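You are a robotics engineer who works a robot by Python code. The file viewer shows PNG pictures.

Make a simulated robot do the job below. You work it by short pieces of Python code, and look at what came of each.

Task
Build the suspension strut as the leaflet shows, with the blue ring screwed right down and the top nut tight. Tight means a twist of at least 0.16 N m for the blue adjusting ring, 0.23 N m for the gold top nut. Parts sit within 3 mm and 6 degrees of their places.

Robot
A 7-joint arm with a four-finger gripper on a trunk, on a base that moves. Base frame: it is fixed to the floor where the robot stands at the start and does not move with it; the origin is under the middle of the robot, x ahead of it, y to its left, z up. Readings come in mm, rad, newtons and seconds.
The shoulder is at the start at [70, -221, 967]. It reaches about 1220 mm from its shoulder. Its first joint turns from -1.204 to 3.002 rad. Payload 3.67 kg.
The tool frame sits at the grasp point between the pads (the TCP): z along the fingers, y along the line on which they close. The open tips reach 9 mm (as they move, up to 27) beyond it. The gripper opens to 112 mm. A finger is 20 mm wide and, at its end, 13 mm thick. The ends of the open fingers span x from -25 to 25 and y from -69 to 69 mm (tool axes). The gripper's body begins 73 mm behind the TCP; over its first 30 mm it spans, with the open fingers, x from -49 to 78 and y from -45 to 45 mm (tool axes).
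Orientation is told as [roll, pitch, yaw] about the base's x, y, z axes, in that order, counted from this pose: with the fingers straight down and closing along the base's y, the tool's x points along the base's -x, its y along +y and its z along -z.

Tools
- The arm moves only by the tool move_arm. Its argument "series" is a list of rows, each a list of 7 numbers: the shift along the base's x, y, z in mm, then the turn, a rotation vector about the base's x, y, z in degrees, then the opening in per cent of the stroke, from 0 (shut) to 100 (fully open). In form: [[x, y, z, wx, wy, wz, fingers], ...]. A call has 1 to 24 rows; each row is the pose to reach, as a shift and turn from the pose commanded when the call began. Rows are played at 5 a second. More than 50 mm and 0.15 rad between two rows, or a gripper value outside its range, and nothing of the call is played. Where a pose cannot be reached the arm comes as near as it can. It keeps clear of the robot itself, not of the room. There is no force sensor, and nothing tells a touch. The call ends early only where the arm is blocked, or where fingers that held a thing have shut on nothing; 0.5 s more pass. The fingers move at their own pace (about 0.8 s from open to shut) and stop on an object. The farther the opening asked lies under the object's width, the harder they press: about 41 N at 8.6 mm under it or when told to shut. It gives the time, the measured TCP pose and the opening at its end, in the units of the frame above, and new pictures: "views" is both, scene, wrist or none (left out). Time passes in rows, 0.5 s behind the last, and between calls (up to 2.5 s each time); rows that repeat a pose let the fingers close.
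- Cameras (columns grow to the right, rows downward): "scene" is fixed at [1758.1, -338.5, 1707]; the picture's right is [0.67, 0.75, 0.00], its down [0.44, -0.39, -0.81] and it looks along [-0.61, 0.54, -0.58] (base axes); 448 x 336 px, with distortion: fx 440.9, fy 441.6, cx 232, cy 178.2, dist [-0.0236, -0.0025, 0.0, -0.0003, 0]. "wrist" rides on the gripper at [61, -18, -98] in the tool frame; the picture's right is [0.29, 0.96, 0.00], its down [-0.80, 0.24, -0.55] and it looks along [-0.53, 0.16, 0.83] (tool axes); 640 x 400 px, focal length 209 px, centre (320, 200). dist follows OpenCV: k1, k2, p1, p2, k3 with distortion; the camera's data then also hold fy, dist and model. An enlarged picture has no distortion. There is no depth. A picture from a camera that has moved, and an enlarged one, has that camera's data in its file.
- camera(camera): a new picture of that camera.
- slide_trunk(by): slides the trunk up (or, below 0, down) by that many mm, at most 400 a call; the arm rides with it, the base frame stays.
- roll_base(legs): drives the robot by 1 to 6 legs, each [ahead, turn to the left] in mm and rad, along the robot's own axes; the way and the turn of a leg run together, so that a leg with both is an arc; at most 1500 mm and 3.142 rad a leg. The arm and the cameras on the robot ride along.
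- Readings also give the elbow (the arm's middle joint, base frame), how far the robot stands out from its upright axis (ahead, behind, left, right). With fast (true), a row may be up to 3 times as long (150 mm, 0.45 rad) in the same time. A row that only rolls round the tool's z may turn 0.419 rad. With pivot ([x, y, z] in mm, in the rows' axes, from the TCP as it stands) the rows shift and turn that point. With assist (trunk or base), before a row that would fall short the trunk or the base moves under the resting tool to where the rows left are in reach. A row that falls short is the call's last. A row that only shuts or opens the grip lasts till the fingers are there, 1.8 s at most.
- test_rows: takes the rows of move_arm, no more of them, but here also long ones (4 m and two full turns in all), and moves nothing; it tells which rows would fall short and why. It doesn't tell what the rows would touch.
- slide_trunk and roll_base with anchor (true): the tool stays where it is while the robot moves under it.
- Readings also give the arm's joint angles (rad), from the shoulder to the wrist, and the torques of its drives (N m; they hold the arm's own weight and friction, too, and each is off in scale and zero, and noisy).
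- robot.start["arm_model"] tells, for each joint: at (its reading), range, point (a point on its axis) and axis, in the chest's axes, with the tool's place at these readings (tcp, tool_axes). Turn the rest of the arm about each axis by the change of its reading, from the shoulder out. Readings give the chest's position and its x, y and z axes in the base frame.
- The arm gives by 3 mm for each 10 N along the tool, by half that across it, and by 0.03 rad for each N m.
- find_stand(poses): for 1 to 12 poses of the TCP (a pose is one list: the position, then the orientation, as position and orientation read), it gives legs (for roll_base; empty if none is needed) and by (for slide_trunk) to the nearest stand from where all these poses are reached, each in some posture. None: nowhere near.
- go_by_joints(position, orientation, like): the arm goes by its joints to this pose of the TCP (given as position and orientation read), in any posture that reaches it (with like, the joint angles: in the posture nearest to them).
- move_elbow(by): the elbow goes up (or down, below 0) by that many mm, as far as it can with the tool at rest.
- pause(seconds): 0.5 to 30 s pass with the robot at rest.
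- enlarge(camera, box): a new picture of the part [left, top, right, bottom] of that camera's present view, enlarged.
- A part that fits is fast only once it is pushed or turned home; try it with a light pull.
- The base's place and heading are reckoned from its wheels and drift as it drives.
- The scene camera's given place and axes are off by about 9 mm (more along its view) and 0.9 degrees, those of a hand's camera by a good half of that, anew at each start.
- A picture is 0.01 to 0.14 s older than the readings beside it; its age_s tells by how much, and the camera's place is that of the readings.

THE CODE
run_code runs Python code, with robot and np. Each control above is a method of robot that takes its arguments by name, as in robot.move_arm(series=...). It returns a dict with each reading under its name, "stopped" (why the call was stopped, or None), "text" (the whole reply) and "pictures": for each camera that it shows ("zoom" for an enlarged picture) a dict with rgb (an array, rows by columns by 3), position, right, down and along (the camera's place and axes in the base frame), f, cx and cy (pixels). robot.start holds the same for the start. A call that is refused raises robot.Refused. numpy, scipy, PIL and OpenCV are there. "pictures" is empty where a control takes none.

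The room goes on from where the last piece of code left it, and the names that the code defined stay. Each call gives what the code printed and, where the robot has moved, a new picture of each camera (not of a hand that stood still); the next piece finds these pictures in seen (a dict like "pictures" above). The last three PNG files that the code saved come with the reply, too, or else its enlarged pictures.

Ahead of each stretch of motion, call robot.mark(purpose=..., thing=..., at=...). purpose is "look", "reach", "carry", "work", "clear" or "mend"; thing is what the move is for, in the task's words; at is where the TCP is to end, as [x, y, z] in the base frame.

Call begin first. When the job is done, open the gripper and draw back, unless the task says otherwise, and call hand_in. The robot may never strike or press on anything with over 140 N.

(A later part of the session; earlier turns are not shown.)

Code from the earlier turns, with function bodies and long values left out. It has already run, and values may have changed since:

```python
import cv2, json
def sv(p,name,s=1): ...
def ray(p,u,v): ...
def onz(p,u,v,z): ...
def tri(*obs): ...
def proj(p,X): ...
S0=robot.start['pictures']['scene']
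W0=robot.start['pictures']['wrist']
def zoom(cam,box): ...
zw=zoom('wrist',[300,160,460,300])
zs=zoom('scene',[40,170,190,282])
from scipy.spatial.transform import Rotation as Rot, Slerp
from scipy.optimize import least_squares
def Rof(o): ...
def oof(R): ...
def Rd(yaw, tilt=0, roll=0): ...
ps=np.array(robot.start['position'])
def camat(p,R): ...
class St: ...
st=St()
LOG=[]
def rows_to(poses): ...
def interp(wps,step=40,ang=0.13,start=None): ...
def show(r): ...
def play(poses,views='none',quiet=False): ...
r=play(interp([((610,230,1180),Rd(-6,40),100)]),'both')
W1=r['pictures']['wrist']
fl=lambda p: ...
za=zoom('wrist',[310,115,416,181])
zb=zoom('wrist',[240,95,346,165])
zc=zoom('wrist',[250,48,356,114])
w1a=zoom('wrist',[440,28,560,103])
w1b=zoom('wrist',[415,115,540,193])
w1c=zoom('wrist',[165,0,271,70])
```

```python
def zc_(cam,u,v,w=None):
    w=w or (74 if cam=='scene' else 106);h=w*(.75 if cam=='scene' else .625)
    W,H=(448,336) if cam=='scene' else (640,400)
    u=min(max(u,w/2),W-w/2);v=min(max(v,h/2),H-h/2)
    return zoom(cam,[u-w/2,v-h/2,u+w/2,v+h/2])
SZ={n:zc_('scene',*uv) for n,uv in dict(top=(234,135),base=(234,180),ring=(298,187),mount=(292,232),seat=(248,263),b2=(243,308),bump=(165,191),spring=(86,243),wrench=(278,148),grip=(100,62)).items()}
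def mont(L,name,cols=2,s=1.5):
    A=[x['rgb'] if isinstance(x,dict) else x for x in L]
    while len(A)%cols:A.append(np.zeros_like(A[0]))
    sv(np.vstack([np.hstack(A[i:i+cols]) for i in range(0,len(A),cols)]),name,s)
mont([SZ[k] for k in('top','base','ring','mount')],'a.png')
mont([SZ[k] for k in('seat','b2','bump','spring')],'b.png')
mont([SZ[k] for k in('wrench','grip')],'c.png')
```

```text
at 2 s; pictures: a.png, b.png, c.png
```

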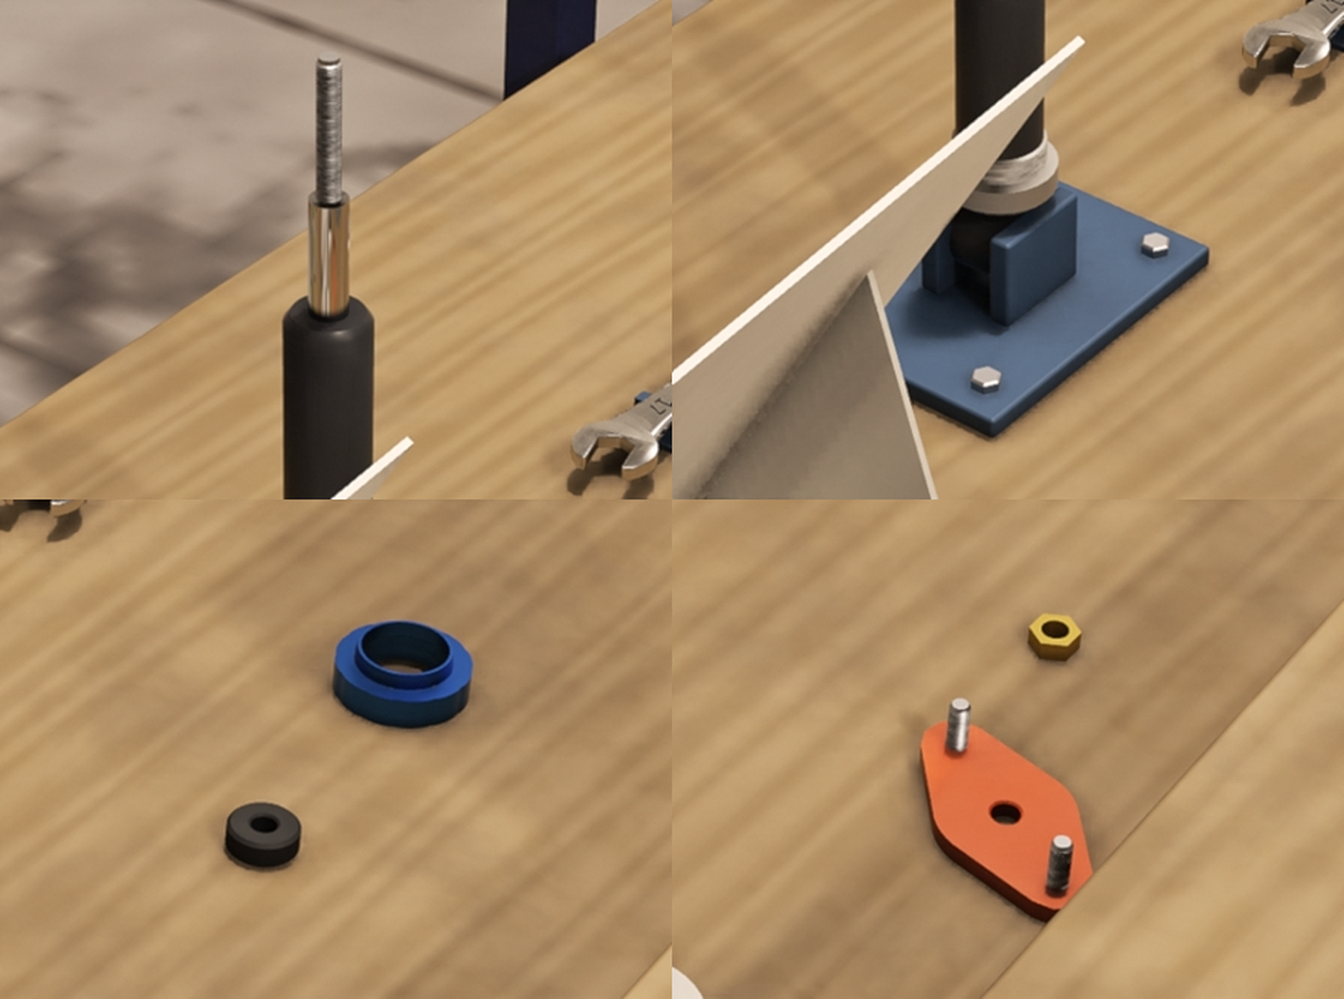

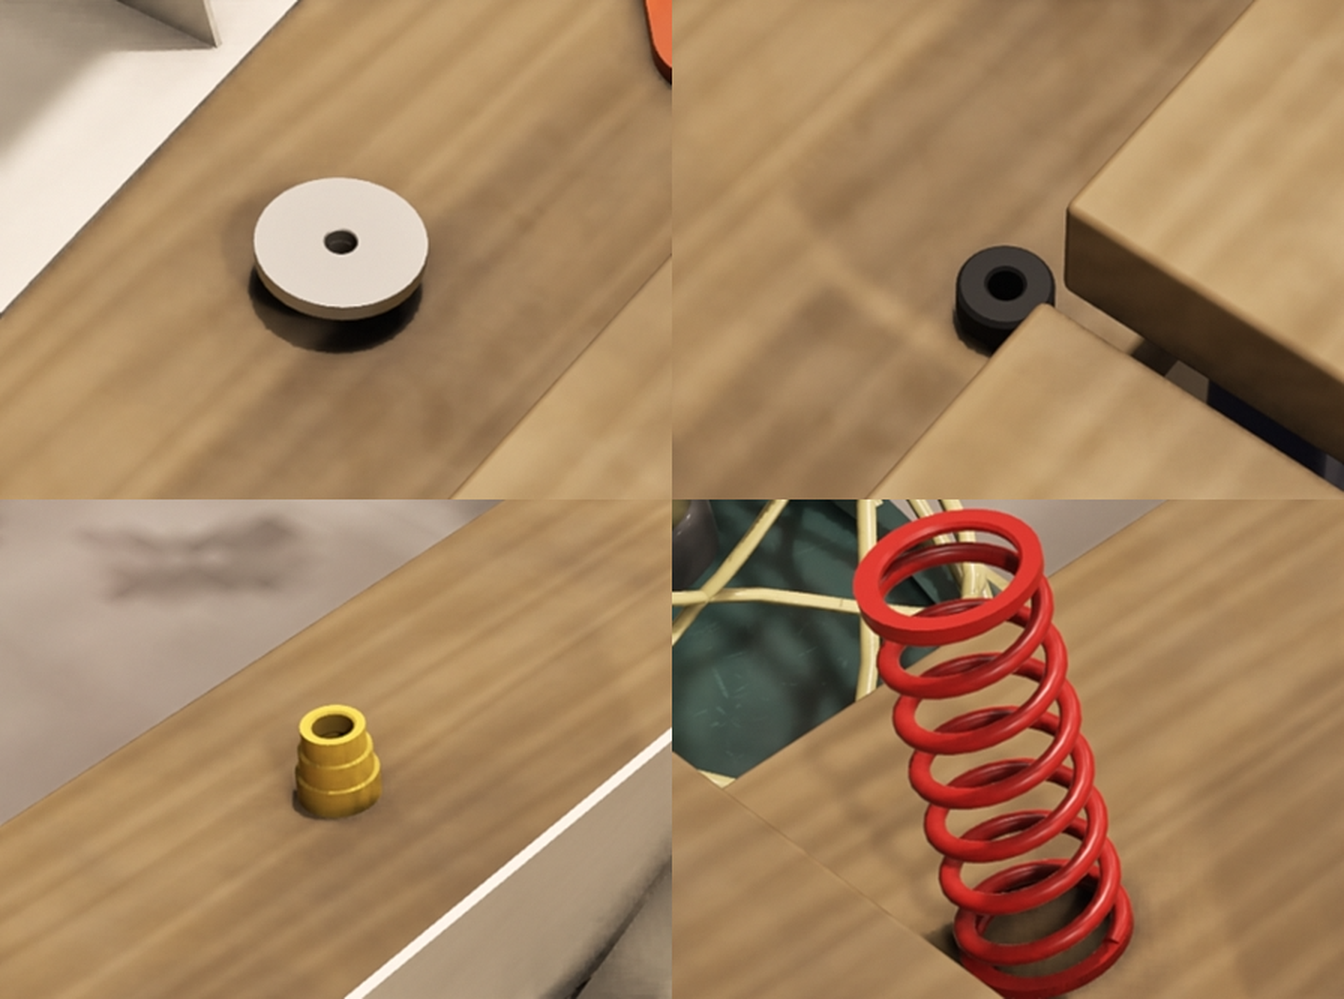

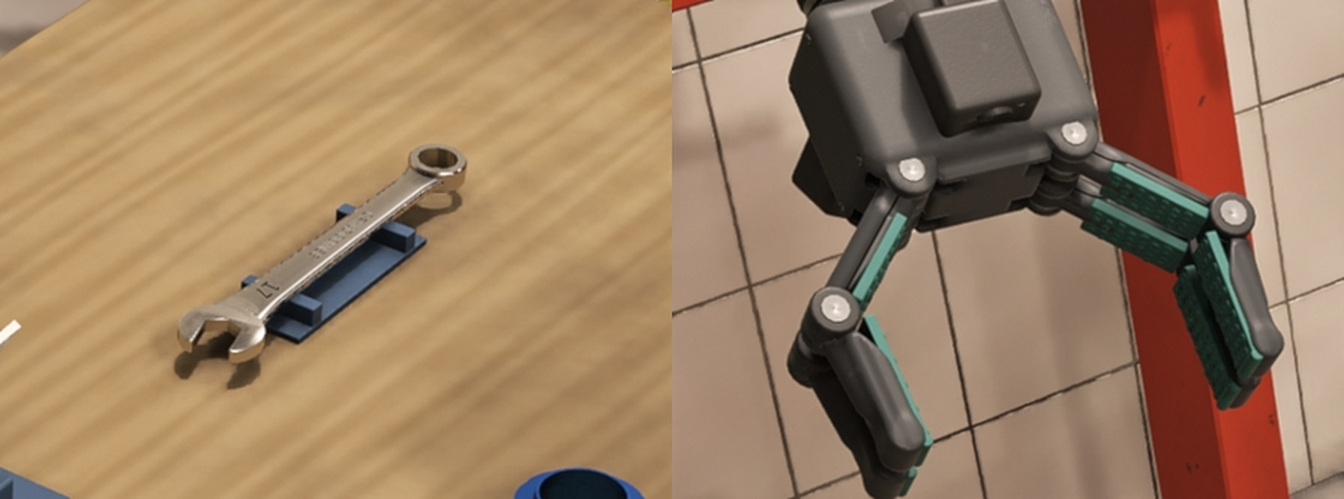

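```python
def cm(p): return np.c_[p['right'],p['down'],p['along']]
def orth(M):
    U,_,Vt=np.linalg.svd(M);return U@Vt
for r_,W in((robot.start,W0),(LOG[0],W1)):
    R=Rof(r_['orientation']);print(R.T@(W['position']-r_['position']));print((R.T@cm(W)).round(4).tolist())
print({k:v for k,v in seen['wrist'].items() if k!='rgb'},W1['position'],w1a['position'])
OBS=[]  # (cam, view id, pic, name, u, v, sigma_px)
def ob(cam,vid,pic,s,off=(0,0),sig=1.0,**pts):
    for n,(u,v) in pts.items(): OBS.append((cam,vid,{k:x for k,x in pic.items() if k!='rgb'},n,(u-off[0])/s,(v-off[1])/s,sig))
ob('w',0,zw,1.5,boltA=(380,236),boltB=(522,250),boltC=(360,308.5),boltD=(495,321.5),b1=(452,448),nut=(344,494),bump=(224.5,97),sh=(517,520))
ob('w',1,w1a,2,boltA=(383,231),boltB=(1026,283),boltC=(160,566))
ob('w',1,w1b,2,nut=(110,272),b1=(528,155),ring=(1016,212),sh=(888,430),top=(920,718))
ob('w',1,w1c,2,sig=3,spring=(476,560))
ob('s',0,SZ['top'],1.5,top=(329,62),sh=(329,199))
ob('s',0,SZ['base'],1.5,(672,0),boltC=(986,375),boltD=(1155,241))
ob('s',0,SZ['ring'],1.5,(0,499.5),ring=(404,648),b1=(264,823))
ob('s',0,SZ['mount'],1.5,(672,499.5),nut=(1055,629),mount=(1005,812))
ob('s',0,SZ['seat'],1.5,seat=(341,241))
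ob('s',0,SZ['b2'],1.5,(672,0),b2=(1005,283))
ob('s',0,SZ['bump'],1.5,(0,499.5),bump=(333,724))
ob('s',0,SZ['spring'],1.5,(672,499.5),sig=2,spring=(948,568))
print(SZ['top']['rgb'].shape,{k:v for k,v in SZ['top'].items() if k!='rgb'})
def corr(p,c):
    M=orth(cm(p));q=dict(p);q['position']=p['position']+M@c[:3];M=M@Rot.from_rotvec(np.radians(c[3:6])).as_matrix()
    q['right'],q['down'],q['along']=M.T;return q
def ba0():
    names=sorted({o[3] for o in OBS if sum(1 for k in OBS if k[3]==o[3])>1})
    X0=np.array([tri(*[(o[2],o[4],o[5]) for o in OBS if o[3]==n])[0] for n in names])
    def f(x):
        cw,cs=x[:6],x[6:12];P=dict(zip(names,x[12:].reshape(-1,3)));res=[*(cw[:3]/3),*(cw[3:]/.3),*(cs[:3]/6),*(cs[3:]/.55)]
        for cam,vid,p,n,u,v,s in OBS:
            if n in P: res+=list((proj(corr(p,cw if cam=='w' else cs),P[n])-(u,v))/s/1.5)
        res+=[(P[k][2]-P['boltA'][2])/.1 for k in('boltB','boltC','boltD')]
        c=sum(P['bolt'+k] for k in 'ABCD')/4
        res+=list((P['top']-c)[:2]/.2)+list((P['sh']-c)[:2]/.2)
        return np.array(res)
    s=least_squares(f,np.r_[np.zeros(12),X0.ravel()]);x=s.x
    print('cost',s.cost,x[:6],x[6:12],np.sqrt(np.diag(np.linalg.inv(s.jac.T@s.jac)))[:18])
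    return x[:6],x[6:12],dict(zip(names,x[12:].reshape(-1,3)))
CW,CS,P=ba0()
for n in P:print(n,P[n])
```

```text
[ 62.4  -18.31 -96.77]
[[0.2876, -0.7966, -0.5317], [0.9577, 0.2401, 0.1583], [0.0016, -0.5548, 0.832]]
[ 60.98 -17.62 -97.81]
[[0.2885, -0.7966, -0.5311], [0.9574, 0.2407, 0.1591], [0.001, -0.5544, 0.8322]]
{'position': array([ 498.9,  222.9, 1217.1]), 'right': array([-0.12,  0.98, -0.18]), 'down': array([0.28, 0.21, 0.94]), 'along': array([ 0.95,  0.06, -0.3 ]), 'f': 209.0, 'cx': 320.0, 'cy': 200.0, 'age_s': 0.121} [ 498.9  222.9 1217.1] [ 498.9  222.9 1217.1]
(333, 448, 3) {'position': array([1758.1, -338.5, 1707. ]), 'right': array([0.67, 0.75, 0.  ]), 'down': array([ 0.44, -0.39, -0.81]), 'along': array([-0.61,  0.54, -0.58]), 'f': 2622.3, 'cx': 212.1, 'cy': 423.0, 'age_s': 0.111}
cost 16.62870716845431 [ -1.35   0.57 -11.51   0.39   0.59   0.15] [8.08 0.77 3.01 0.06 0.88 0.29] [2.88 2.53 1.51 0.16 0.17 0.11 5.11 5.15 5.7  0.22 0.22 0.17 3.01 5.03
 4.65 2.31 3.95 4.51]
b1 [988.24 670.36 733.92]
boltA [769.59 504.1  737.21]
boltB [749.7  618.57 737.21]
boltC [844.88 517.5  737.21]
boltD [824.19 633.48 737.2 ]
bump [675.52 348.23 755.09]
nut [1086.26  597.26  730.56]
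ring [955.33 796.56 743.17]
sh [797.06 568.42 962.26]
spring [795.83 -15.21 886.03]
top [ 797.02  568.44 1020.87]
at 2 s; pictures: none, as the robot has not moved
```

```python
AM=robot.start['arm_model'];Q0=np.array(AM['at']);QR=np.array(AM['range']);PT=np.array(AM['point']);AX=np.array(AM['axis']);AX/=np.linalg.norm(AX,axis=1)[:,None]
TA=orth(np.array(AM['tool_axes']).T)
def rod(a,t):
    K=np.array([[0,-a[2],a[1]],[a[2],0,-a[0]],[-a[1],a[0],0]]);return np.eye(3)+np.sin(t)*K+(1-np.cos(t))*K@K
def fk(q,ch):
    R=rod([0,0,1.],ch[3]);t=np.array(ch[:3],float);pts=[];axs=[]
    for i in range(7):
        pts.append(R@PT[i]+t);axs.append(R@AX[i]);Ri=rod(AX[i],q[i]-Q0[i]);t=t+R@(PT[i]-Ri@PT[i]);R=R@Ri
    return R@np.array(AM['tcp'])+t,R@TA,np.array(pts),np.array(axs)
print(fk(LOG[0]['joint angles'],[.3,-.8,967,0])[0],LOG[0]['position'])
def ik(p,R,ch,q,up=0.,it=60):
    q=np.array(q,float);mid=QR.mean(1);hw=(QR[:,1]-QR[:,0])/2
    for k in range(it):
        x,Rx,pts,axs=fk(q,ch);e=np.r_[(p-x)/300,Rot.from_matrix(R@Rx.T).as_rotvec()]
        J=np.vstack([np.cross(axs,x-pts).T/300,axs.T]);Jp=J.T@np.linalg.inv(J@J.T+1e-4*np.eye(6))
        u=(q-mid)/hw;g=-u**7*1.0
        ge=np.zeros(7);ge[:3]=np.cross(axs[:3],pts[3]-pts[:3])[:,2]/500
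        d=Jp@e+((np.eye(7)-Jp@J)@(g+up*ge)*.4 if k<it-6 else 0)
        q=np.clip(q+d*min(1,.3/(abs(d).max()+1e-9)),QR[:,0],QR[:,1])
    return q,np.linalg.norm(e),pts
Sc=corr(S0,CS);W1c=corr(W1,CW)
print('leaf TL',tri((corr(SZ['base'],CS),(1081-672)/1.5,39/1.5),(W1c,398,186)),'TR',tri((corr(zs,CS),629/2,396/2),(W1c,248,169)),'BL',onz(W1c,420.5,58,726),'BR',onz(W1c,251,54,726))
def zon(p,u,v,xy):
    o,d=ray(p,u,v);t=(np.array(xy[:2])-o[:2])@d[:2]/(d[:2]@d[:2]);return (o+t*d)[2]
a=corr(w1a,CW);b=corr(w1b,CW)
print('collar top',zon(a,583/2,645/2,P['top']),'thread top',zon(a,586/2,693/2,P['top']),'body top',zon(b,865/2,200/2,P['top']))
def size(p,X,px): return px*((X-p['position'])@p['along'])/p['f']
print('ring',size(SZ['ring'],P['ring'],np.array([140,97,87])/1.5),'b1',size(SZ['ring'],P['b1'],np.array([75,29])/1.5),'body',size(SZ['top'],P['sh'],np.array([92,41,26])/1.5),'bump',size(SZ['bump'],P['bump'],np.array([86,76,66,43])/1.5))
for n,(k,u,v,h) in dict(mount=('mount',333,312.5,8),seat=('seat',341,241,20),b2=('b2',333,283,11)).items():
    P[n]=onz(corr(SZ[k],CS),u/1.5,v/1.5,723+h);print(n,P[n])
print('edge',onz(corr(W0,CW),165,129,723),onz(corr(W0,CW),585,180,723))
sv(zoom('wrist',[100,0,420,200]),'a.png',2)
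```

```text
[ 610.05  229.16 1181.71] [609.6, 229.1, 1181.0]
leaf TL (array([965.95, 448.62, 985.5 ]), [0.17, 0.17]) TR (array([1065.7 ,   38.84,  986.53]), [1.48, 1.48]) BL [821.77 413.38 726.  ] BR [921.74   3.44 726.  ]
collar top 793.9647401877526 thread top 806.2117441582523 body top 911.5856443664914
ring [59.18 41.   36.78] b1 [30.13 11.65] body [35.25 15.71  9.96] bump [34.6  30.58 26.56 17.3 ]
mount [1139.65  506.99  731.  ]
seat [1125.86  328.01  743.  ]
b2 [1237.58  197.11  734.  ]
edge [654.92 -92.09 723.  ] [ 445.33 1148.48  723.  ]
at 2 s; pictures: a.png
```

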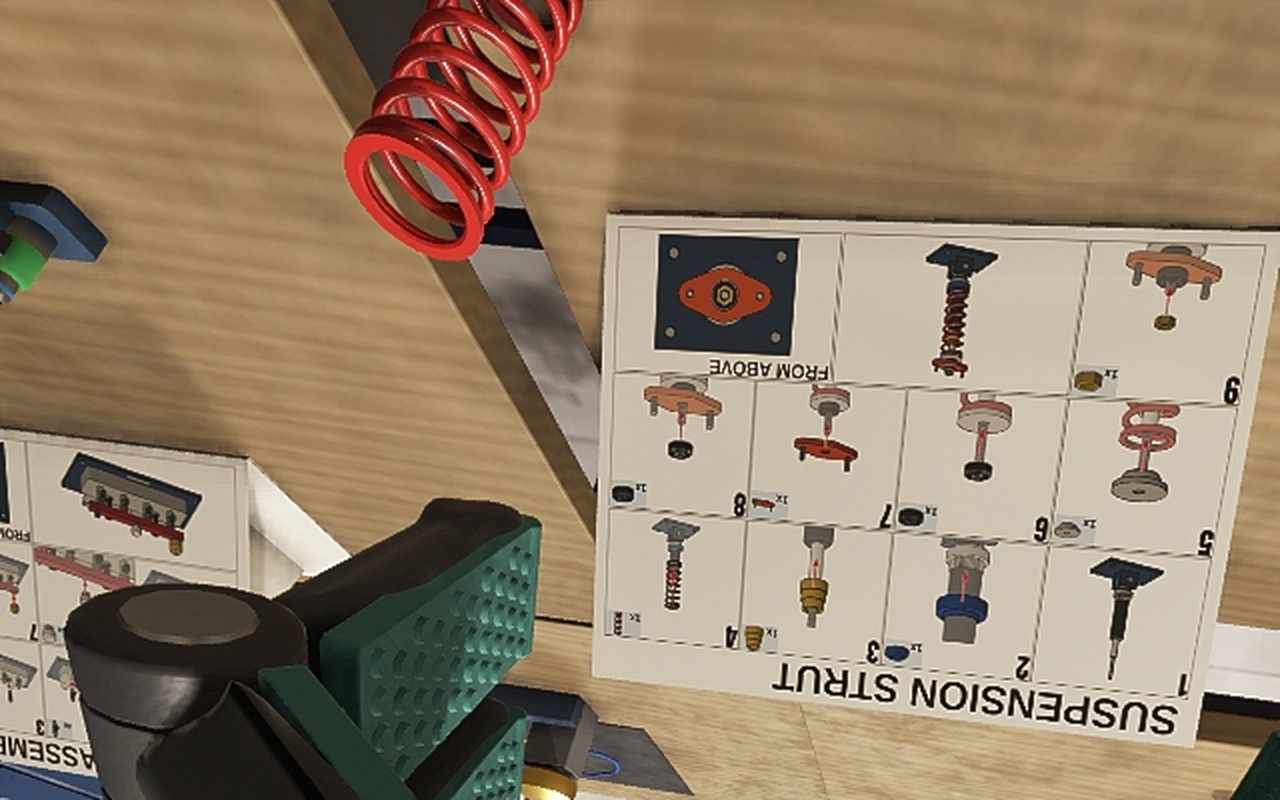

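```python
def swivel(pts):
    s,e,w=pts[1],pts[3],pts[5];n=(w-s)/np.linalg.norm(w-s);u=np.array([0,0,1.])-n*n[2];u/=np.linalg.norm(u);v=np.cross(n,u)
    return np.arctan2((e-s)@v,(e-s)@u)   # + = elbow to the right
def iks(p,R,ch,sw,branch):
    w=p-R[:,2]*221.5
    def f(x):
        pts=fk(np.r_[x,0,0,0],ch)[2];return np.r_[pts[5]-w,300*(swivel(pts)-sw)]
    s=least_squares(f,[2.,.5,2.2*(1 if sw>=0 else -1),1.6],bounds=([-2,-1.5,-4.5,.03],[4,1.57,4.5,2.7]));q=np.r_[s.x,0,0,0]
    best=None
    for j5 in(-2,0,2):
        g=lambda y:Rot.from_matrix(fk(np.r_[s.x,y],ch)[1]@R.T).as_rotvec()
        t=least_squares(g,[j5,branch*1.2,0],bounds=([-9,0 if branch>0 else -3.1,-9],[9,3.1 if branch>0 else 0,9]))
        if t.cost<1e-6:break
    q[4:]=(t.x+np.pi)%(2*np.pi)-np.pi
    return q,s.cost
def Rside(az,th):  # hand comes from azimuth az (deg), leaning th from upright, camera on top
    return Rd(az+180-180,-th)
print(Rside(180,60))
C=np.array([797,568,812.])
for ch in([185,320,1350,np.radians(60)],):
  for sw in(35,60,-35):
    print('sw',sw)
    for az in(225,180,135,90,45,10):
        R=Rside(az,62);print(az,*iks(C-R@[-15,0,12],R,ch,np.radians(sw),1))
    for n in('seat','b2','spring','bump','top','nut'):
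        print(n,*iks(P[n]+[0,0,10],Rd(0),ch,np.radians(sw),1))
```

```text
[[ 0.5  -0.    0.87]
 [-0.   -1.   -0.  ]
 [ 0.87  0.   -0.5 ]]
sw 35
225 [ 1.56  0.99  0.34  2.23 -0.42  1.47  2.49] 3.730375309370436e-26
180 [1.62 0.54 0.36 2.14 0.63 1.72 3.12] 6.517815317968881e-26
135 [ 1.67  0.45  0.42  1.87  1.44  1.56 -3.  ] 7.330450518720991e-26
90 [ 1.65  0.54  0.46  1.59  2.05  1.55 -2.95] 8.533986019532743e-26
45 [ 1.63  0.72  0.48  1.44  2.55  1.49 -2.77] 9.102754732197093e-26
10 [ 1.65  0.91  0.45  1.48  2.89  1.3  -2.62] 5.225345610854775e-26
seat [ 1.94  1.32  0.18  1.41  1.99  0.59 -2.29] 9.102754732197093e-26
b2 [ 1.38  1.4   0.74  0.99  2.27  0.75 -2.8 ] 1.693503911577443e-25
spring [ 4.    0.82 -2.03  2.18  1.41  0.49 -2.26] 296.4844197617355
bump [ 1.83  1.28  0.11  2.35  0.52  0.77 -0.61] 5.874213287683003e-26
top [ 2.57  0.77 -0.04  2.25  1.76  0.61 -1.28] 1.357093192469811e-25
nut [ 1.64  0.93  0.48  1.29  2.08  0.62 -2.03] 2.3090359052589177e-22
sw 60
225 [ 0.95  1.29  1.13  2.23 -0.51  1.29  2.12] 7.51137576733343e-26
180 [1.36 0.85 0.76 2.14 0.36 1.91 2.76] 9.04728794979874e-26
135 [ 1.43  0.72  0.83  1.87  1.18  1.91 -3.09] 1.5337033719306912e-26
90 [ 1.41  0.77  0.93  1.59  1.77  1.85 -2.84] 2.6168093947991404e-25
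45 [ 1.35  0.93  1.02  1.44  2.23  1.7  -2.56] 7.330450518720991e-26
10 [ 1.28  1.11  1.1   1.48  2.52  1.42 -2.34] 1.121839093314801e-25
seat [ 0.35  1.48  2.1   1.41  1.59  0.87 -2.2 ] 1.1207859640063308e-25
b2 [ 0.13  1.4   2.36  0.99  1.8   0.94 -2.67] 8.719752901950976e-26
spring [ 4.    0.78 -1.91  2.22  1.5   0.6  -2.29] 9437.319939833438
bump [-0.62  1.45  2.74  2.35  0.67  1.01 -1.05] 1.2661888060566677e-25
top [ 2.5   1.15  0.23  2.25  1.57  1.01 -1.23] 3.453041397378674e-26
nut [ 1.3   1.11  1.13  1.29  1.65  0.88 -1.92] 3.877409121342317e-26
sw -35
225 [ 1.57 -0.04 -0.34  2.23  0.1   1.67 -2.69] 1.2170585488795031e-25
180 [ 1.62 -0.47 -0.36  2.14  0.98  0.89 -2.4 ] 3.2843474371016867e-25
135 [ 1.67 -0.48 -0.41  1.87  2.37  0.61  2.93] 6.419911763174164e-25
90 [ 1.64 -0.27 -0.48  1.59 -3.14  1.07  2.57] 9.04728794979874e-26
45 [ 1.61 -0.02 -0.51  1.44 -2.7   1.43  2.7 ] 1.7120805998192663e-25
10 [ 1.62  0.15 -0.52  1.48 -2.33  1.54  2.86] 6.684215665163938e-26
seat [ 1.68  0.6  -0.6   1.41 -1.99  0.59  2.45] 9.910548299143409e-26
b2 [ 1.52  0.87 -0.51  0.99 -2.27  0.75  2.62] 6.703582200387114e-26
spring [ 2.36  0.97 -1.29  2.17 -1.38  0.55  1.  ] 4.6852026882886333e-26
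bump [ 1.64  0.22 -0.37  2.35 -0.52  0.77  1.19] 1.750380782843878e-25
top [ 2.24 -0.23 -0.61  2.25 -1.76  0.61  2.6 ] 1.5337033719306912e-26
nut [ 1.62  0.26 -0.55  1.29 -2.08  0.62  2.93] 1.4921501237481744e-25
at 2 s; pictures: none, as the robot has not moved
```

```python
fL=zoom('wrist',[110,115,310,240]);sv(fL,'a.png',2)
fR=zoom('wrist',[340,175,540,300]);sv(fR,'b.png',2)
CAMp=np.array([61.3,-17.9,-97.6]);CAMR=orth(np.array([[0.288, -0.7966, -0.5314], [0.9575, 0.2404, 0.159], [0.0, -0.5546, 0.8321]]))
def intool(p,c=np.zeros(6)):
    q=dict(p);q['position']=CAMp.copy();q['right'],q['down'],q['along']=CAMR.T;return corr(q,c)
for pic,y in((fL,-56),(fR,56)):
    print([ (x,z,(proj(intool(pic),[x,y,z])*2).round().tolist()) for x in(25,5,-5,-25) for z in(9,-31)])
```

```text
[(25, 9, [729.0, 28.0]), (25, -31, [430.0, 210.0]), (5, 9, [718.0, 266.0]), (5, -31, [455.0, 523.0]), (-5, 9, [714.0, 369.0]), (-5, -31, [465.0, 651.0]), (-25, 9, [706.0, 549.0]), (-25, -31, [483.0, 863.0])]
[(25, 9, [546.0, 21.0]), (25, -31, [805.0, 310.0]), (5, 9, [432.0, 196.0]), (5, -31, [624.0, 513.0]), (-5, 9, [382.0, 273.0]), (-5, -31, [547.0, 599.0]), (-25, 9, [292.0, 410.0]), (-25, -31, [415.0, 746.0])]
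at 2 s; pictures: a.png, b.png
```

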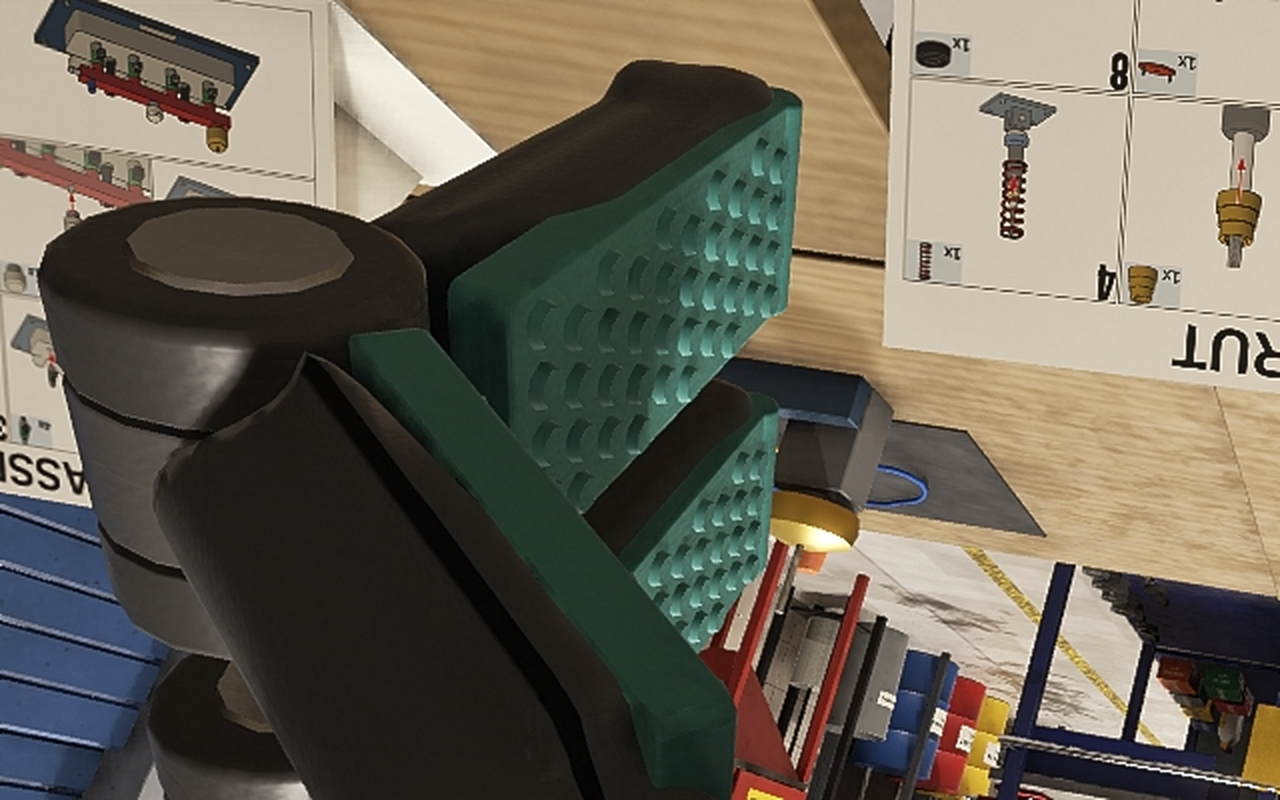

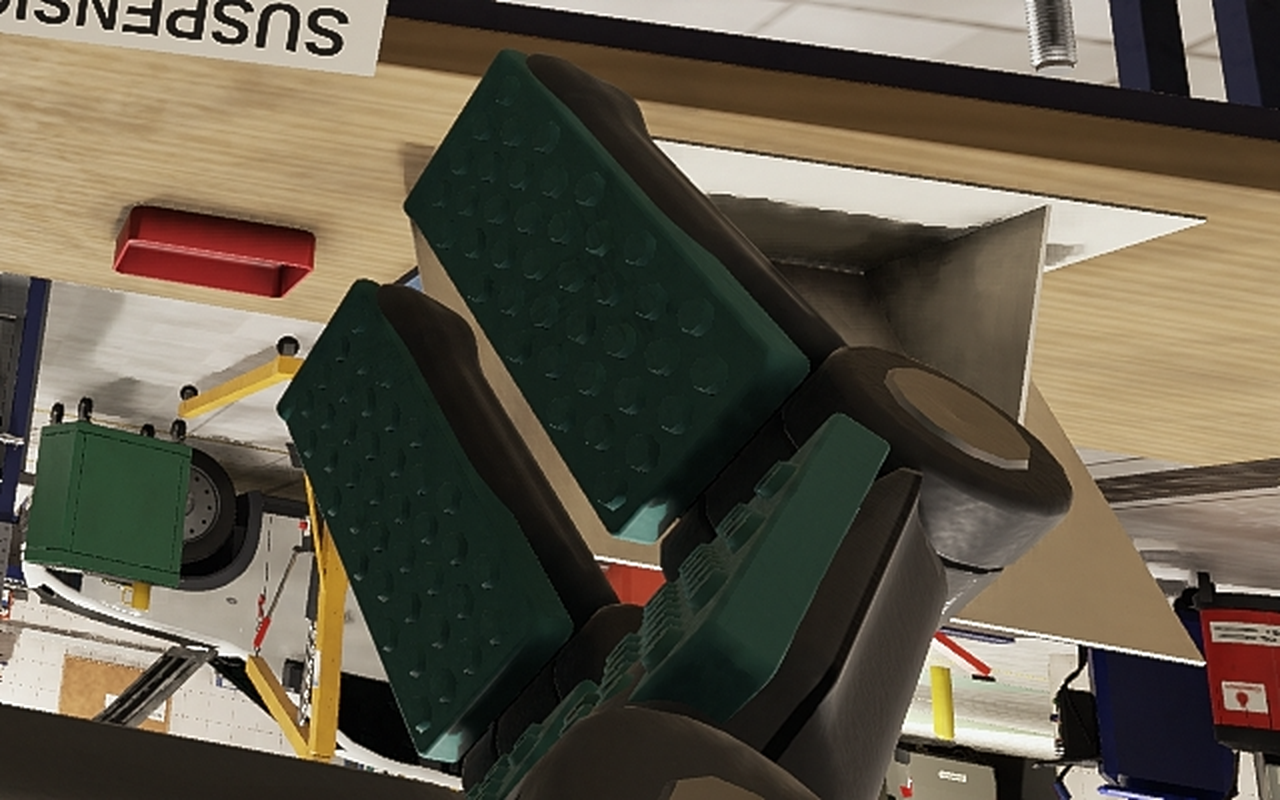

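```python
FT=[(fL,-1,[(802,97),(786,311),(777,405),(766,570)]),(fR,1,[(499,50),(403,208),(358,280),(276,408)])]
def fres(cw,g):
    res=[(g[0]-24.8)/.4,(g[1]-5.2)/.5,(g[2]-56.3)/.5,(g[3]-8.7)/.5]
    for pic,s,L in FT:
        c=intool(pic,cw)
        for x,uv in zip((g[0],g[1],-g[1],-g[0]),L): res+=list((proj(c,[x,s*g[2],g[3]])-np.array(uv)/2)/1.5)
    return res
s=least_squares(lambda x:np.r_[fres(x[:6],x[6:]),x[:2]/3,x[2]/8,x[3:6]/.35],np.r_[np.zeros(6),25,5,56,9]);print(s.x,s.cost)
robot.mark(purpose='reach',thing='blue ring',at=[955,797,755])
r=robot.slide_trunk(by=390,anchor=True);show(r);LOG.append(r)
r=robot.roll_base(legs=[[0,0.96],[345,0]]);print(r['text']);LOG.append(r);st.last=r
```

```text
[ -1.48  -1.18 -11.01   0.21   0.1    0.19  25.     5.07  56.07   8.72] 3.8286252000744176
t 8.0 pos [610.8, 228.6, 1181.3] ori [  0.34 -39.82  -6.19] w 111.9 stop None
  q [2.016, -0.016, 1.204, 1.974, 1.225, 1.405, -0.986] tau [34.35, 10.03, 18.43, -0.28, -1.41, -0.03, 0.51] elbow [543.0, -179.3, 1567.9] chest [0.3, -0.3, 1354.6]
t: 13.1
position: [366.6, 914.8, 1180.5]
orientation: [0.005, -0.695, 0.848]
grip_width: 111.9
joint angles: [2.018, -0.016, 1.204, 1.974, 1.225, 1.405, -0.986]
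joint torques: [33.76, 8.68, 15.76, -0.62, -1.13, 0.13, 0.26]
elbow: [662.1, 624.0, 1568.0]
trunk travel left (down, up): [-804.0, 36.0]
robot x, y, heading: [201.9, 284.1, 0.954]
stands out: [644.0, 280.0, 312.0, 300.0]
chest position: [202.9, 283.5, 1355.1]
chest axes: [[0.5753, 0.8179, -0.0014], [-0.8179, 0.5753, 0.0001], [0.0008, 0.0011, 1.0]]
at 13 s; pictures: scene, wrist
```

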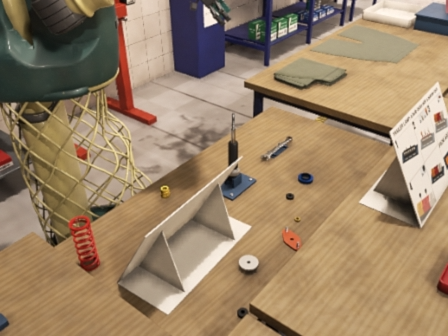

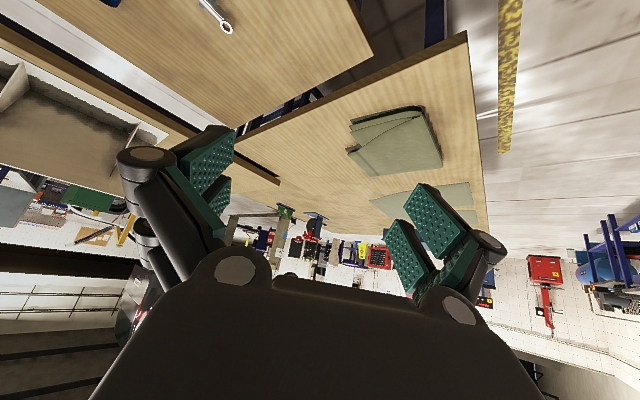

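```python
CW=s.x[:6].copy()
st.p=np.array(r['position']);st.R=Rd(-6+np.degrees(0.957),40)
CH=[202.9,283.5,1355.1,0.957]
GM=[np.array([(210,125),(236,130),(233,200),(228,245),(265,255),(275,274),(415,295),(385,235),(398,218),(403,205),(418,182),(505,240),(490,300),(545,400),(90,400),(160,290),(132,240),(115,150),(170,148)],np.float32)]
def vis(p,R,names):
    c=corr(camat(p,R),CW);out=[]
    for n in names:
        uv=proj(c,P[n]);ok=0<uv[0]<640 and 0<uv[1]<400 and (P[n]-c['position'])@c['along']>0
        out.append(f"{n}({uv[0]:.0f},{uv[1]:.0f})"+('' if ok else 'OUT')+('HID' if cv2.pointPolygonTest(GM[0],(float(uv[0]),float(uv[1])),False)>0 else ''))
    return ' '.join(out)
N=['ring','b1','nut','mount','seat','top','sh','boltA','boltB','boltD']
for p,y,t in[((640,860,1090),-20,45),((640,860,1090),-35,45),((680,840,1050),-30,45),((700,840,1020),-20,50),((830,830,900),-20,52),((900,815,810),-20,52)]:
    print(p,y,t,vis(p,Rd(y,t),N))
def test(poses):
    if len(poses)>24: poses=[poses[int(round(i))] for i in np.linspace(0,len(poses)-1,24)]
    t=robot.test_rows(series=[[float(x) for x in row] for row in rows_to(poses)]);print(t['text']);return t
t=test(interp([((680,840,1050),Rd(-25,45),100),((945,800,760),Rd(-20,52),80)]));print(t.keys())
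```

```text
(640, 860, 1090) -20 45 ring(341,93) b1(296,96) nut(283,115) mount(264,123) seat(216,118) top(171,155)HID sh(183,124) boltA(183,7) boltB(232,-7)OUT boltD(259,37)
(640, 860, 1090) -35 45 ring(375,98) b1(332,108) nut(322,129) mount(306,138) seat(265,140) top(223,175)HID sh(231,147)HID boltA(231,51) boltB(266,29) boltD(292,61)
(680, 840, 1050) -30 45 ring(368,99) b1(320,107) nut(308,128) mount(289,137) seat(245,138) top(188,183)HID sh(200,150)HID boltA(202,33) boltB(244,9) boltD(275,51)
(700, 840, 1020) -20 50 ring(349,84) b1(295,86) nut(280,107) mount(259,114) seat(206,109) top(131,174)HID sh(146,132) boltA(142,-31)OUT boltB(202,-53)OUT boltD(244,12)
(830, 830, 900) -20 52 ring(338,91) b1(263,91) nut(251,116) mount(228,123) seat(161,115) top(-128,295)OUT sh(-89,205)OUT boltA(-92,-134)OUT boltB(-39,-223)OUT boltD(137,-37)OUT
(900, 815, 810) -20 52 ring(328,134) b1(230,124) nut(226,144)HID mount(203,148)HID seat(125,138) top(-883,766)OUT sh(-716,504)OUT boltA(-654,-286)OUT boltB(-1369,-924)OUT boltD(-56,-60)OUT
every row is in reach
dict_keys(['stopped', 'text', 'every row is in reach', 'pictures'])
at 13 s; pictures: scene, wrist
```

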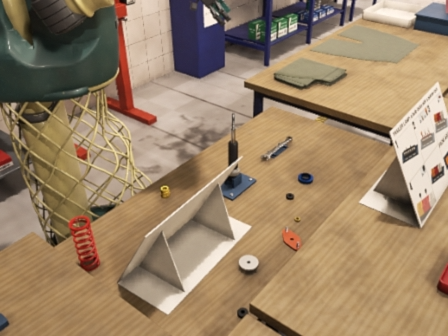

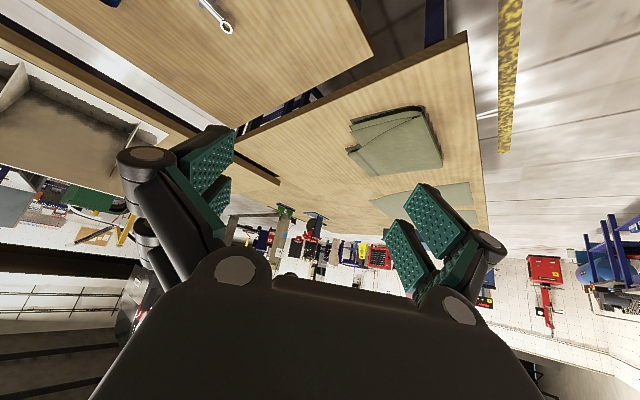

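```python
pA=(620,870,1140);RA=Rd(-22,52);print(vis(pA,RA,N))
robot.mark(purpose='reach',thing='blue ring',at=[950,799,755])
r=play(interp([(pA,RA,100)],ang=.145),'wrist');W2=r['pictures']['wrist'];VR={0:robot.start,1:LOG[0],2:r}
def zat(W,X,w=106):
    u,v=proj(corr(W,CW),X);return zc_('wrist',u,v,w)
Z2=[zat(W2,(P['top']+P['sh'])/2),zat(W2,(P['boltA']+P['boltD'])/2),zat(W2,(P['ring']+P['b1'])/2),zat(W2,(P['nut']+P['seat'])/2)]
mont(Z2,'a.png',2,1.2)
```

```text
ring(355,56) b1(310,60) nut(296,82) mount(277,90) seat(231,87) top(195,117) sh(204,87) boltA(198,-35)OUT boltB(246,-53)OUT boltD(272,-4)OUT
t 15.3 pos [618.5, 868.0, 1139.7] ori [  0.23 -51.68 -22.35] w 111.9 stop None
  q [2.037, -0.002, 0.845, 1.665, 1.71, 1.71, -0.384] tau [39.91, 6.87, 12.44, -1.84, -0.97, 0.84, 0.41] elbow [671.7, 615.1, 1566.5] chest [202.9, 280.4, 1355.8]
  err [-1.5 -2.  -0.3] [ 0.25  0.24 -0.17]
at 15 s; pictures: scene, wrist, a.png
```

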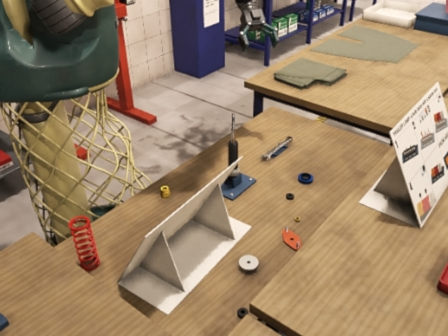

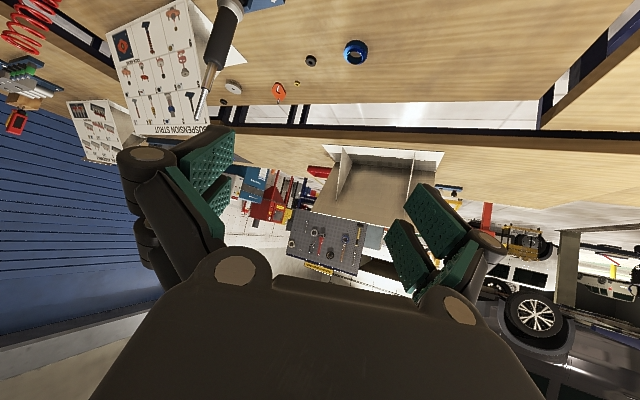

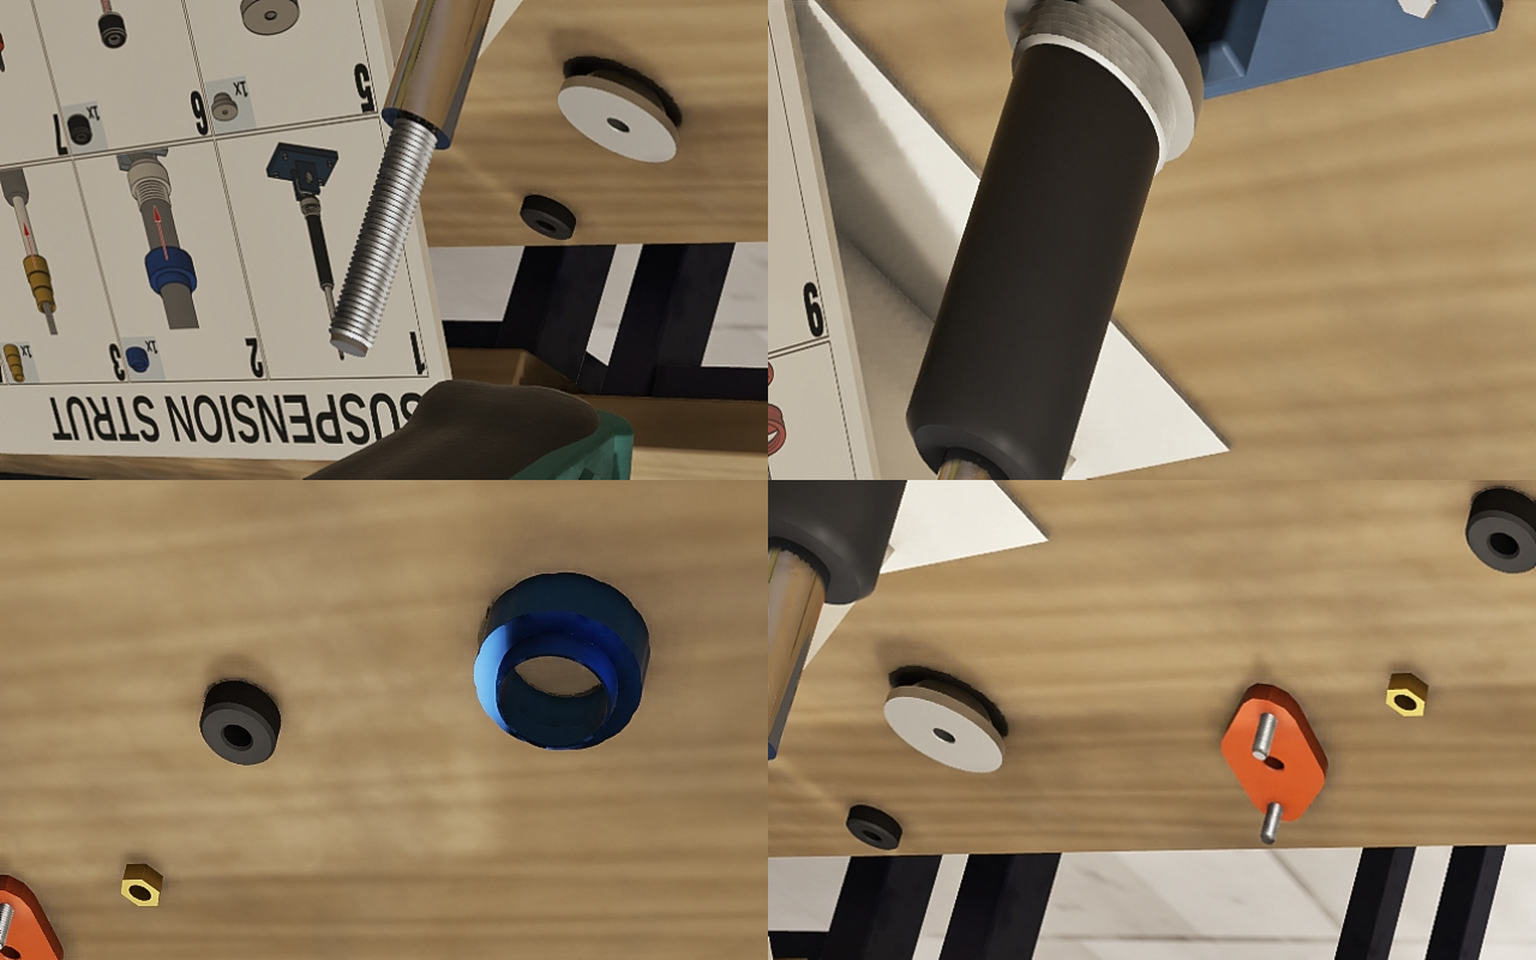

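```python
def obm(vid,Z,s,cols,sig=1.0,cam='w',**pts):
    h,w=Z[0]['rgb'].shape[:2]
    for n,(u,v) in pts.items():
        i=int(u/s//w);j=int(v/s//h);ob(cam,vid,Z[j*cols+i],s,(i*w*s,j*h*s),sig,**{n:(u,v)})
obm(2,Z2,1.2,2,top=(348,347),seat=(618,125),b2=(546,223),b1=(238,735),ring=(552,702),nut=(1405.5,702),mount=(1273,763),studA=(1260,756),studB=(1268,840))
obm(2,Z2,1.2,2,sig=2,sh=(415,129))
ob('s',0,SZ['mount'],1.5,(672,499.5),studA=(961,704),studB=(1062,841))
VP={0:W0,1:W1,2:W2}
def toolpose(W):
    R=orth(cm(W))@CAMR.T;return W['position']-R@CAMp,R
for k in VP:
    p,R=toolpose(VP[k]);print(k,p-VR[k]['position'],np.degrees(Rot.from_matrix(R@Rof(VR[k]['orientation']).T).as_rotvec()))
def shift(p,d,piv):
    Q=Rot.from_rotvec(np.radians(d[3:6])).as_matrix();q=dict(p);q['position']=piv+Q@(p['position']-piv)+d[:3]
    for k in('right','down','along'):q[k]=Q@p[k]
    return q
class Cal:pass
cal=Cal();cal.cw=CW.copy();cal.cs=CS.copy();cal.b=np.zeros(3);cal.v={};cal.g=np.array([25,5,56,8.7])
def b6(b):return np.array([b[0],b[1],0,0,0,b[2]])
PIV=np.array([200,285,0.])
def fix(p,vid=None,cam=None,c=None):
    c=c or cal
    if cam=='s' or (cam is None and p['position'][0]>1700): return shift(corr(p,c.cs),b6(c.b),PIV)
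    q=corr(p,c.cw)
    if vid in c.v:q=shift(q,c.v[vid],toolpose(p)[0])
    if vid in(0,1):q=shift(q,b6(c.b),PIV)
    return q
def ba(verbose=True):
    names=sorted({o[3] for o in OBS if sum(1 for k in OBS if k[3]==o[3])>1});vids=sorted({o[1] for o in OBS if o[0]=='w'})
    X0=np.array([tri(*[(fix(o[2],o[1]),o[4],o[5]) for o in OBS if o[3]==n])[0] for n in names]);O=[o for o in OBS if o[3] in names]
    def un(x):
        c=Cal();c.cw,c.cs,c.b,c.g=x[:6],x[6:12],x[12:15],x[15:19];k=19+6*len(vids);c.v=dict(zip(vids,x[19:k].reshape(-1,6)));return c,dict(zip(names,x[k:].reshape(-1,3)))
    def f(x):
        c,P=un(x);res=[]
        for cam,vid,p,n,u,v,s in O: res+=list((proj(fix(p,vid,cam,c),P[n])-(u,v))/s/.8)
        res+=[*(c.cw/[3,3,8,.35,.35,.35]),*(c.cs/[6,6,15,.6,.6,.6]),*(c.b/[8,8,.8])]+fres(c.cw,c.g)
        for v in c.v.values():res+=list(v/[.6,.6,.6,.07,.07,.07])
        res+=[(P[k][2]-P['boltA'][2])/.1 for k in('boltB','boltC','boltD')]+[(P['b1'][2]-P['b2'][2])/.1,(P['studA'][2]-P['studB'][2])/.1]
        m=sum(P['bolt'+k] for k in 'ABCD')/4
        res+=list((P['top']-m)[:2]/.1)+list((P['sh']-m)[:2]/.1)+list(((P['studA']+P['studB'])/2-P['mount'])[:2]/.1)
        return np.array(res)
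    x0=np.r_[cal.cw,cal.cs,cal.b,cal.g,np.concatenate([cal.v.get(v,np.zeros(6)) for v in vids]),X0.ravel()]
    s=least_squares(f,x0,method='lm',max_nfev=8*len(x0));c,Pn=un(s.x);sd,Ps=un(np.sqrt(np.diag(np.linalg.inv(s.jac.T@s.jac))))
    cal.__dict__.update(c.__dict__);P.update(Pn)
    print('cost',round(s.cost,1),'dof',len(s.fun)-len(x0),'cw',c.cw,sd.cw,'cs',c.cs,'b',c.b)
    for i,o in enumerate(O):
        e=s.fun[2*i:2*i+2]
        if abs(e).max()>2.2:print(' outlier',o[0],o[1],o[3],e)
    if verbose:
        for v in vids:print(' view',v,c.v[v])
        for n in names:print(' ',n,P[n],Ps[n])
ba()
```

```text
0 [-1.04 -0.53 -0.81] [-0.05 -0.03 -0.03]
1 [0.13 0.24 0.35] [-0.04  0.01 -0.  ]
2 [-1.85  1.54  1.52] [ 0.1   0.08 -0.03]
cost 22.2 dof 61 cw [ -2.15  -0.52 -12.04   0.45   0.35   0.19] [0.36 0.39 0.97 0.1  0.13 0.06] cs [ 6.14 -4.76 14.39 -0.07  0.7   0.36] b [0.66 5.1  0.61]
 view 0 [ 0.15  0.04  0.28  0.03 -0.05  0.01]
 view 1 [-0.15 -0.09  0.17  0.05  0.13 -0.02]
 view 2 [-0.   -0.03 -0.47 -0.09 -0.03 -0.  ]
  b1 [979.92 676.26 737.06] [3.3  1.77 3.12]
  b2 [1230.87  211.72  737.03] [4.95 4.28 3.12]
  boltA [764.51 509.96 741.2 ] [2.54 2.69 2.93]
  boltB [744.12 623.2  741.21] [2.21 2.17 2.93]
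  boltC [838.93 523.53 741.19] [2.86 2.55 2.94]
  boltD [818.11 637.27 741.2 ] [2.75 2.07 2.94]
  bump [673.08 353.9  759.19] [2.74 3.57 2.82]
  mount [1130.91  517.5   733.89] [4.15 2.62 3.12]
  nut [1077.57  604.67  734.23] [3.84 2.18 3.11]
  ring [946.02 799.55 747.57] [3.06 1.24 3.13]
  seat [1117.28  341.67  743.57] [4.26 3.54 3.04]
  sh [791.4  573.51 964.11] [2.56 2.32 1.68]
  spring [794.1   -3.84 888.09] [4.01 5.43 2.01]
  studA [1095.85  530.42  753.7 ] [3.97 2.54 2.99]
  studB [1166.    504.62  753.69] [4.34 2.73 2.99]
  top [ 791.39  573.48 1022.54] [2.55 2.32 1.32]
at 15 s; pictures: none, as the robot has not moved
```

```python
def segd(a,b,c,d):
    t=np.linspace(0,1,40)[:,None];A=a+(b-a)*t;B=c+(d-c)*t;return np.linalg.norm(A[:,None]-B[None],axis=2).min()
LTL=np.array([961,457,988.]);LTR=np.array([1064,50,988.]);LBL=np.array([818,421,728.])
def clear(q):
    x,R,pts,_=fk(q,CH);e,w=pts[3],pts[5];e2=w+(pts[4]-w)/np.linalg.norm(pts[4]-w)*470
    S=(P['top'],P['top']-[0,0,290])
    return dict(sw=round(np.degrees(swivel(pts))),fa_strut=round(segd(e2,w,*S)),fa_leaf=round(min(segd(e2,w,LTL,LTR),segd(e2,w,LTL,LBL))),hand_leaf=round(min(segd(w,x,LTL,LTR),segd(w,x,LTL,LBL))))
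print([clear(r['joint angles']) for r in LOG[-2:]])
TH=54;G=np.array([21,0,17.7]);ZT=726
Rg=Rd(-20,TH);pg=np.r_[P['ring'][:2],ZT+9]-Rg@G
for sw in(0,15,30,45):
    q,c=iks(pg,Rg,CH,np.radians(sw),1);print(q,clear(q))
for sw in (10,30):
  for az in(255,225,180,135,90,45,15):
    R=Rd(az-180,TH);q,c=iks(np.r_[P['top'][:2],806]-R@G,R,CH,np.radians(sw),1);print(az,q,clear(q))
pB=pg+[-25,9,62]
robot.mark(purpose='reach',thing='blue ring',at=list(pg))
r=play(interp([(pB+[-25,9,40],Rg,66,45),(pB,Rg,66,25)]),'wrist');VP[3]=r['pictures']['wrist'];VR[3]=r;print(clear(r['joint angles']))
Z3=[zat(VP[3],P['ring']-[0,0,8],150),zat(VP[3],(P['b1']+P['mount'])/2),zoom('wrist',[160,90,320,190]),zoom('wrist',[300,130,460,230])]
mont(Z3,'a.png',2,1.2);sv(zoom('scene',[220,100,350,197]),'b.png',2)
```

```text
[{'sw': 57, 'fa_strut': 559, 'fa_leaf': 689, 'hand_leaf': 772}, {'sw': 42, 'fa_strut': 509, 'fa_leaf': 666, 'hand_leaf': 557}]
[ 1.58 -0.12  0.    1.18  1.71  0.94 -0.49] {'sw': 0, 'fa_strut': 233, 'fa_leaf': 413, 'hand_leaf': 377}
[ 1.56  0.02  0.22  1.18  1.5   1.09 -0.48] {'sw': 15, 'fa_strut': 209, 'fa_leaf': 383, 'hand_leaf': 377}
[ 1.52  0.15  0.45  1.18  1.29  1.24 -0.51] {'sw': 30, 'fa_strut': 181, 'fa_leaf': 344, 'hand_leaf': 377}
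[ 1.44  0.27  0.68  1.18  1.09  1.38 -0.57] {'sw': 45, 'fa_strut': 148, 'fa_leaf': 295, 'hand_leaf': 377}
255 [ 1.8   0.57 -0.    2.16 -0.67  1.14 -0.42] {'sw': 10, 'fa_strut': 173, 'fa_leaf': 183, 'hand_leaf': 134}
225 [ 1.74  0.33  0.06  2.21 -0.05  1.41 -0.17] {'sw': 10, 'fa_strut': 138, 'fa_leaf': 249, 'hand_leaf': 157}
180 [1.78 0.01 0.13 2.1  0.9  1.23 0.2 ] {'sw': 10, 'fa_strut': 159, 'fa_leaf': 326, 'hand_leaf': 161}
135 [ 1.8  -0.02  0.15  1.83  1.77  1.08  0.06] {'sw': 10, 'fa_strut': 172, 'fa_leaf': 362, 'hand_leaf': 162}
90 [ 1.77  0.1   0.13  1.56  2.45  1.2  -0.02] {'sw': 10, 'fa_strut': 161, 'fa_leaf': 330, 'hand_leaf': 162}
45 [1.75 0.29 0.1  1.45 2.97 1.25 0.12] {'sw': 10, 'fa_strut': 155, 'fa_leaf': 232, 'hand_leaf': 161}
15 [ 1.77  0.42  0.07  1.5  -2.98  1.16  0.23] {'sw': 10, 'fa_strut': 166, 'fa_leaf': 152, 'hand_leaf': 156}
255 [ 1.76  0.86  0.21  2.16 -0.67  0.94 -0.71] {'sw': 30, 'fa_strut': 181, 'fa_leaf': 183, 'hand_leaf': 134}
225 [ 1.69  0.63  0.26  2.21 -0.13  1.38 -0.5 ] {'sw': 30, 'fa_strut': 154, 'fa_leaf': 230, 'hand_leaf': 157}
180 [ 1.71  0.29  0.33  2.1   0.79  1.46 -0.01] {'sw': 30, 'fa_strut': 128, 'fa_leaf': 314, 'hand_leaf': 161}
135 [1.73 0.23 0.39 1.83 1.56 1.36 0.09] {'sw': 30, 'fa_strut': 142, 'fa_leaf': 341, 'hand_leaf': 162}
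90 [1.7  0.33 0.4  1.56 2.16 1.39 0.16] {'sw': 30, 'fa_strut': 140, 'fa_leaf': 296, 'hand_leaf': 162}
45 [1.69 0.5  0.4  1.45 2.65 1.33 0.36] {'sw': 30, 'fa_strut': 153, 'fa_leaf': 206, 'hand_leaf': 161}
15 [1.71 0.64 0.37 1.5  2.94 1.17 0.5 ] {'sw': 30, 'fa_strut': 173, 'fa_leaf': 133, 'hand_leaf': 156}
t 18.6 pos [918.8, 806.6, 825.0] ori [  0.34 -53.74 -20.45] w 73.6 stop None
  q [1.621, 0.175, 0.487, 1.321, 1.304, 1.309, -0.489] tau [45.41, -0.33, 9.06, -0.79, -0.96, 0.76, 0.71] elbow [784.3, 587.9, 1350.0] chest [203.4, 280.4, 1355.8]
  err [-0.37 -2.63  0.61] [ 0.28  0.17 -0.18]
{'sw': 33, 'fa_strut': 214, 'fa_leaf': 376, 'hand_leaf': 370}
at 19 s; pictures: scene, wrist, a.png, b.png
```

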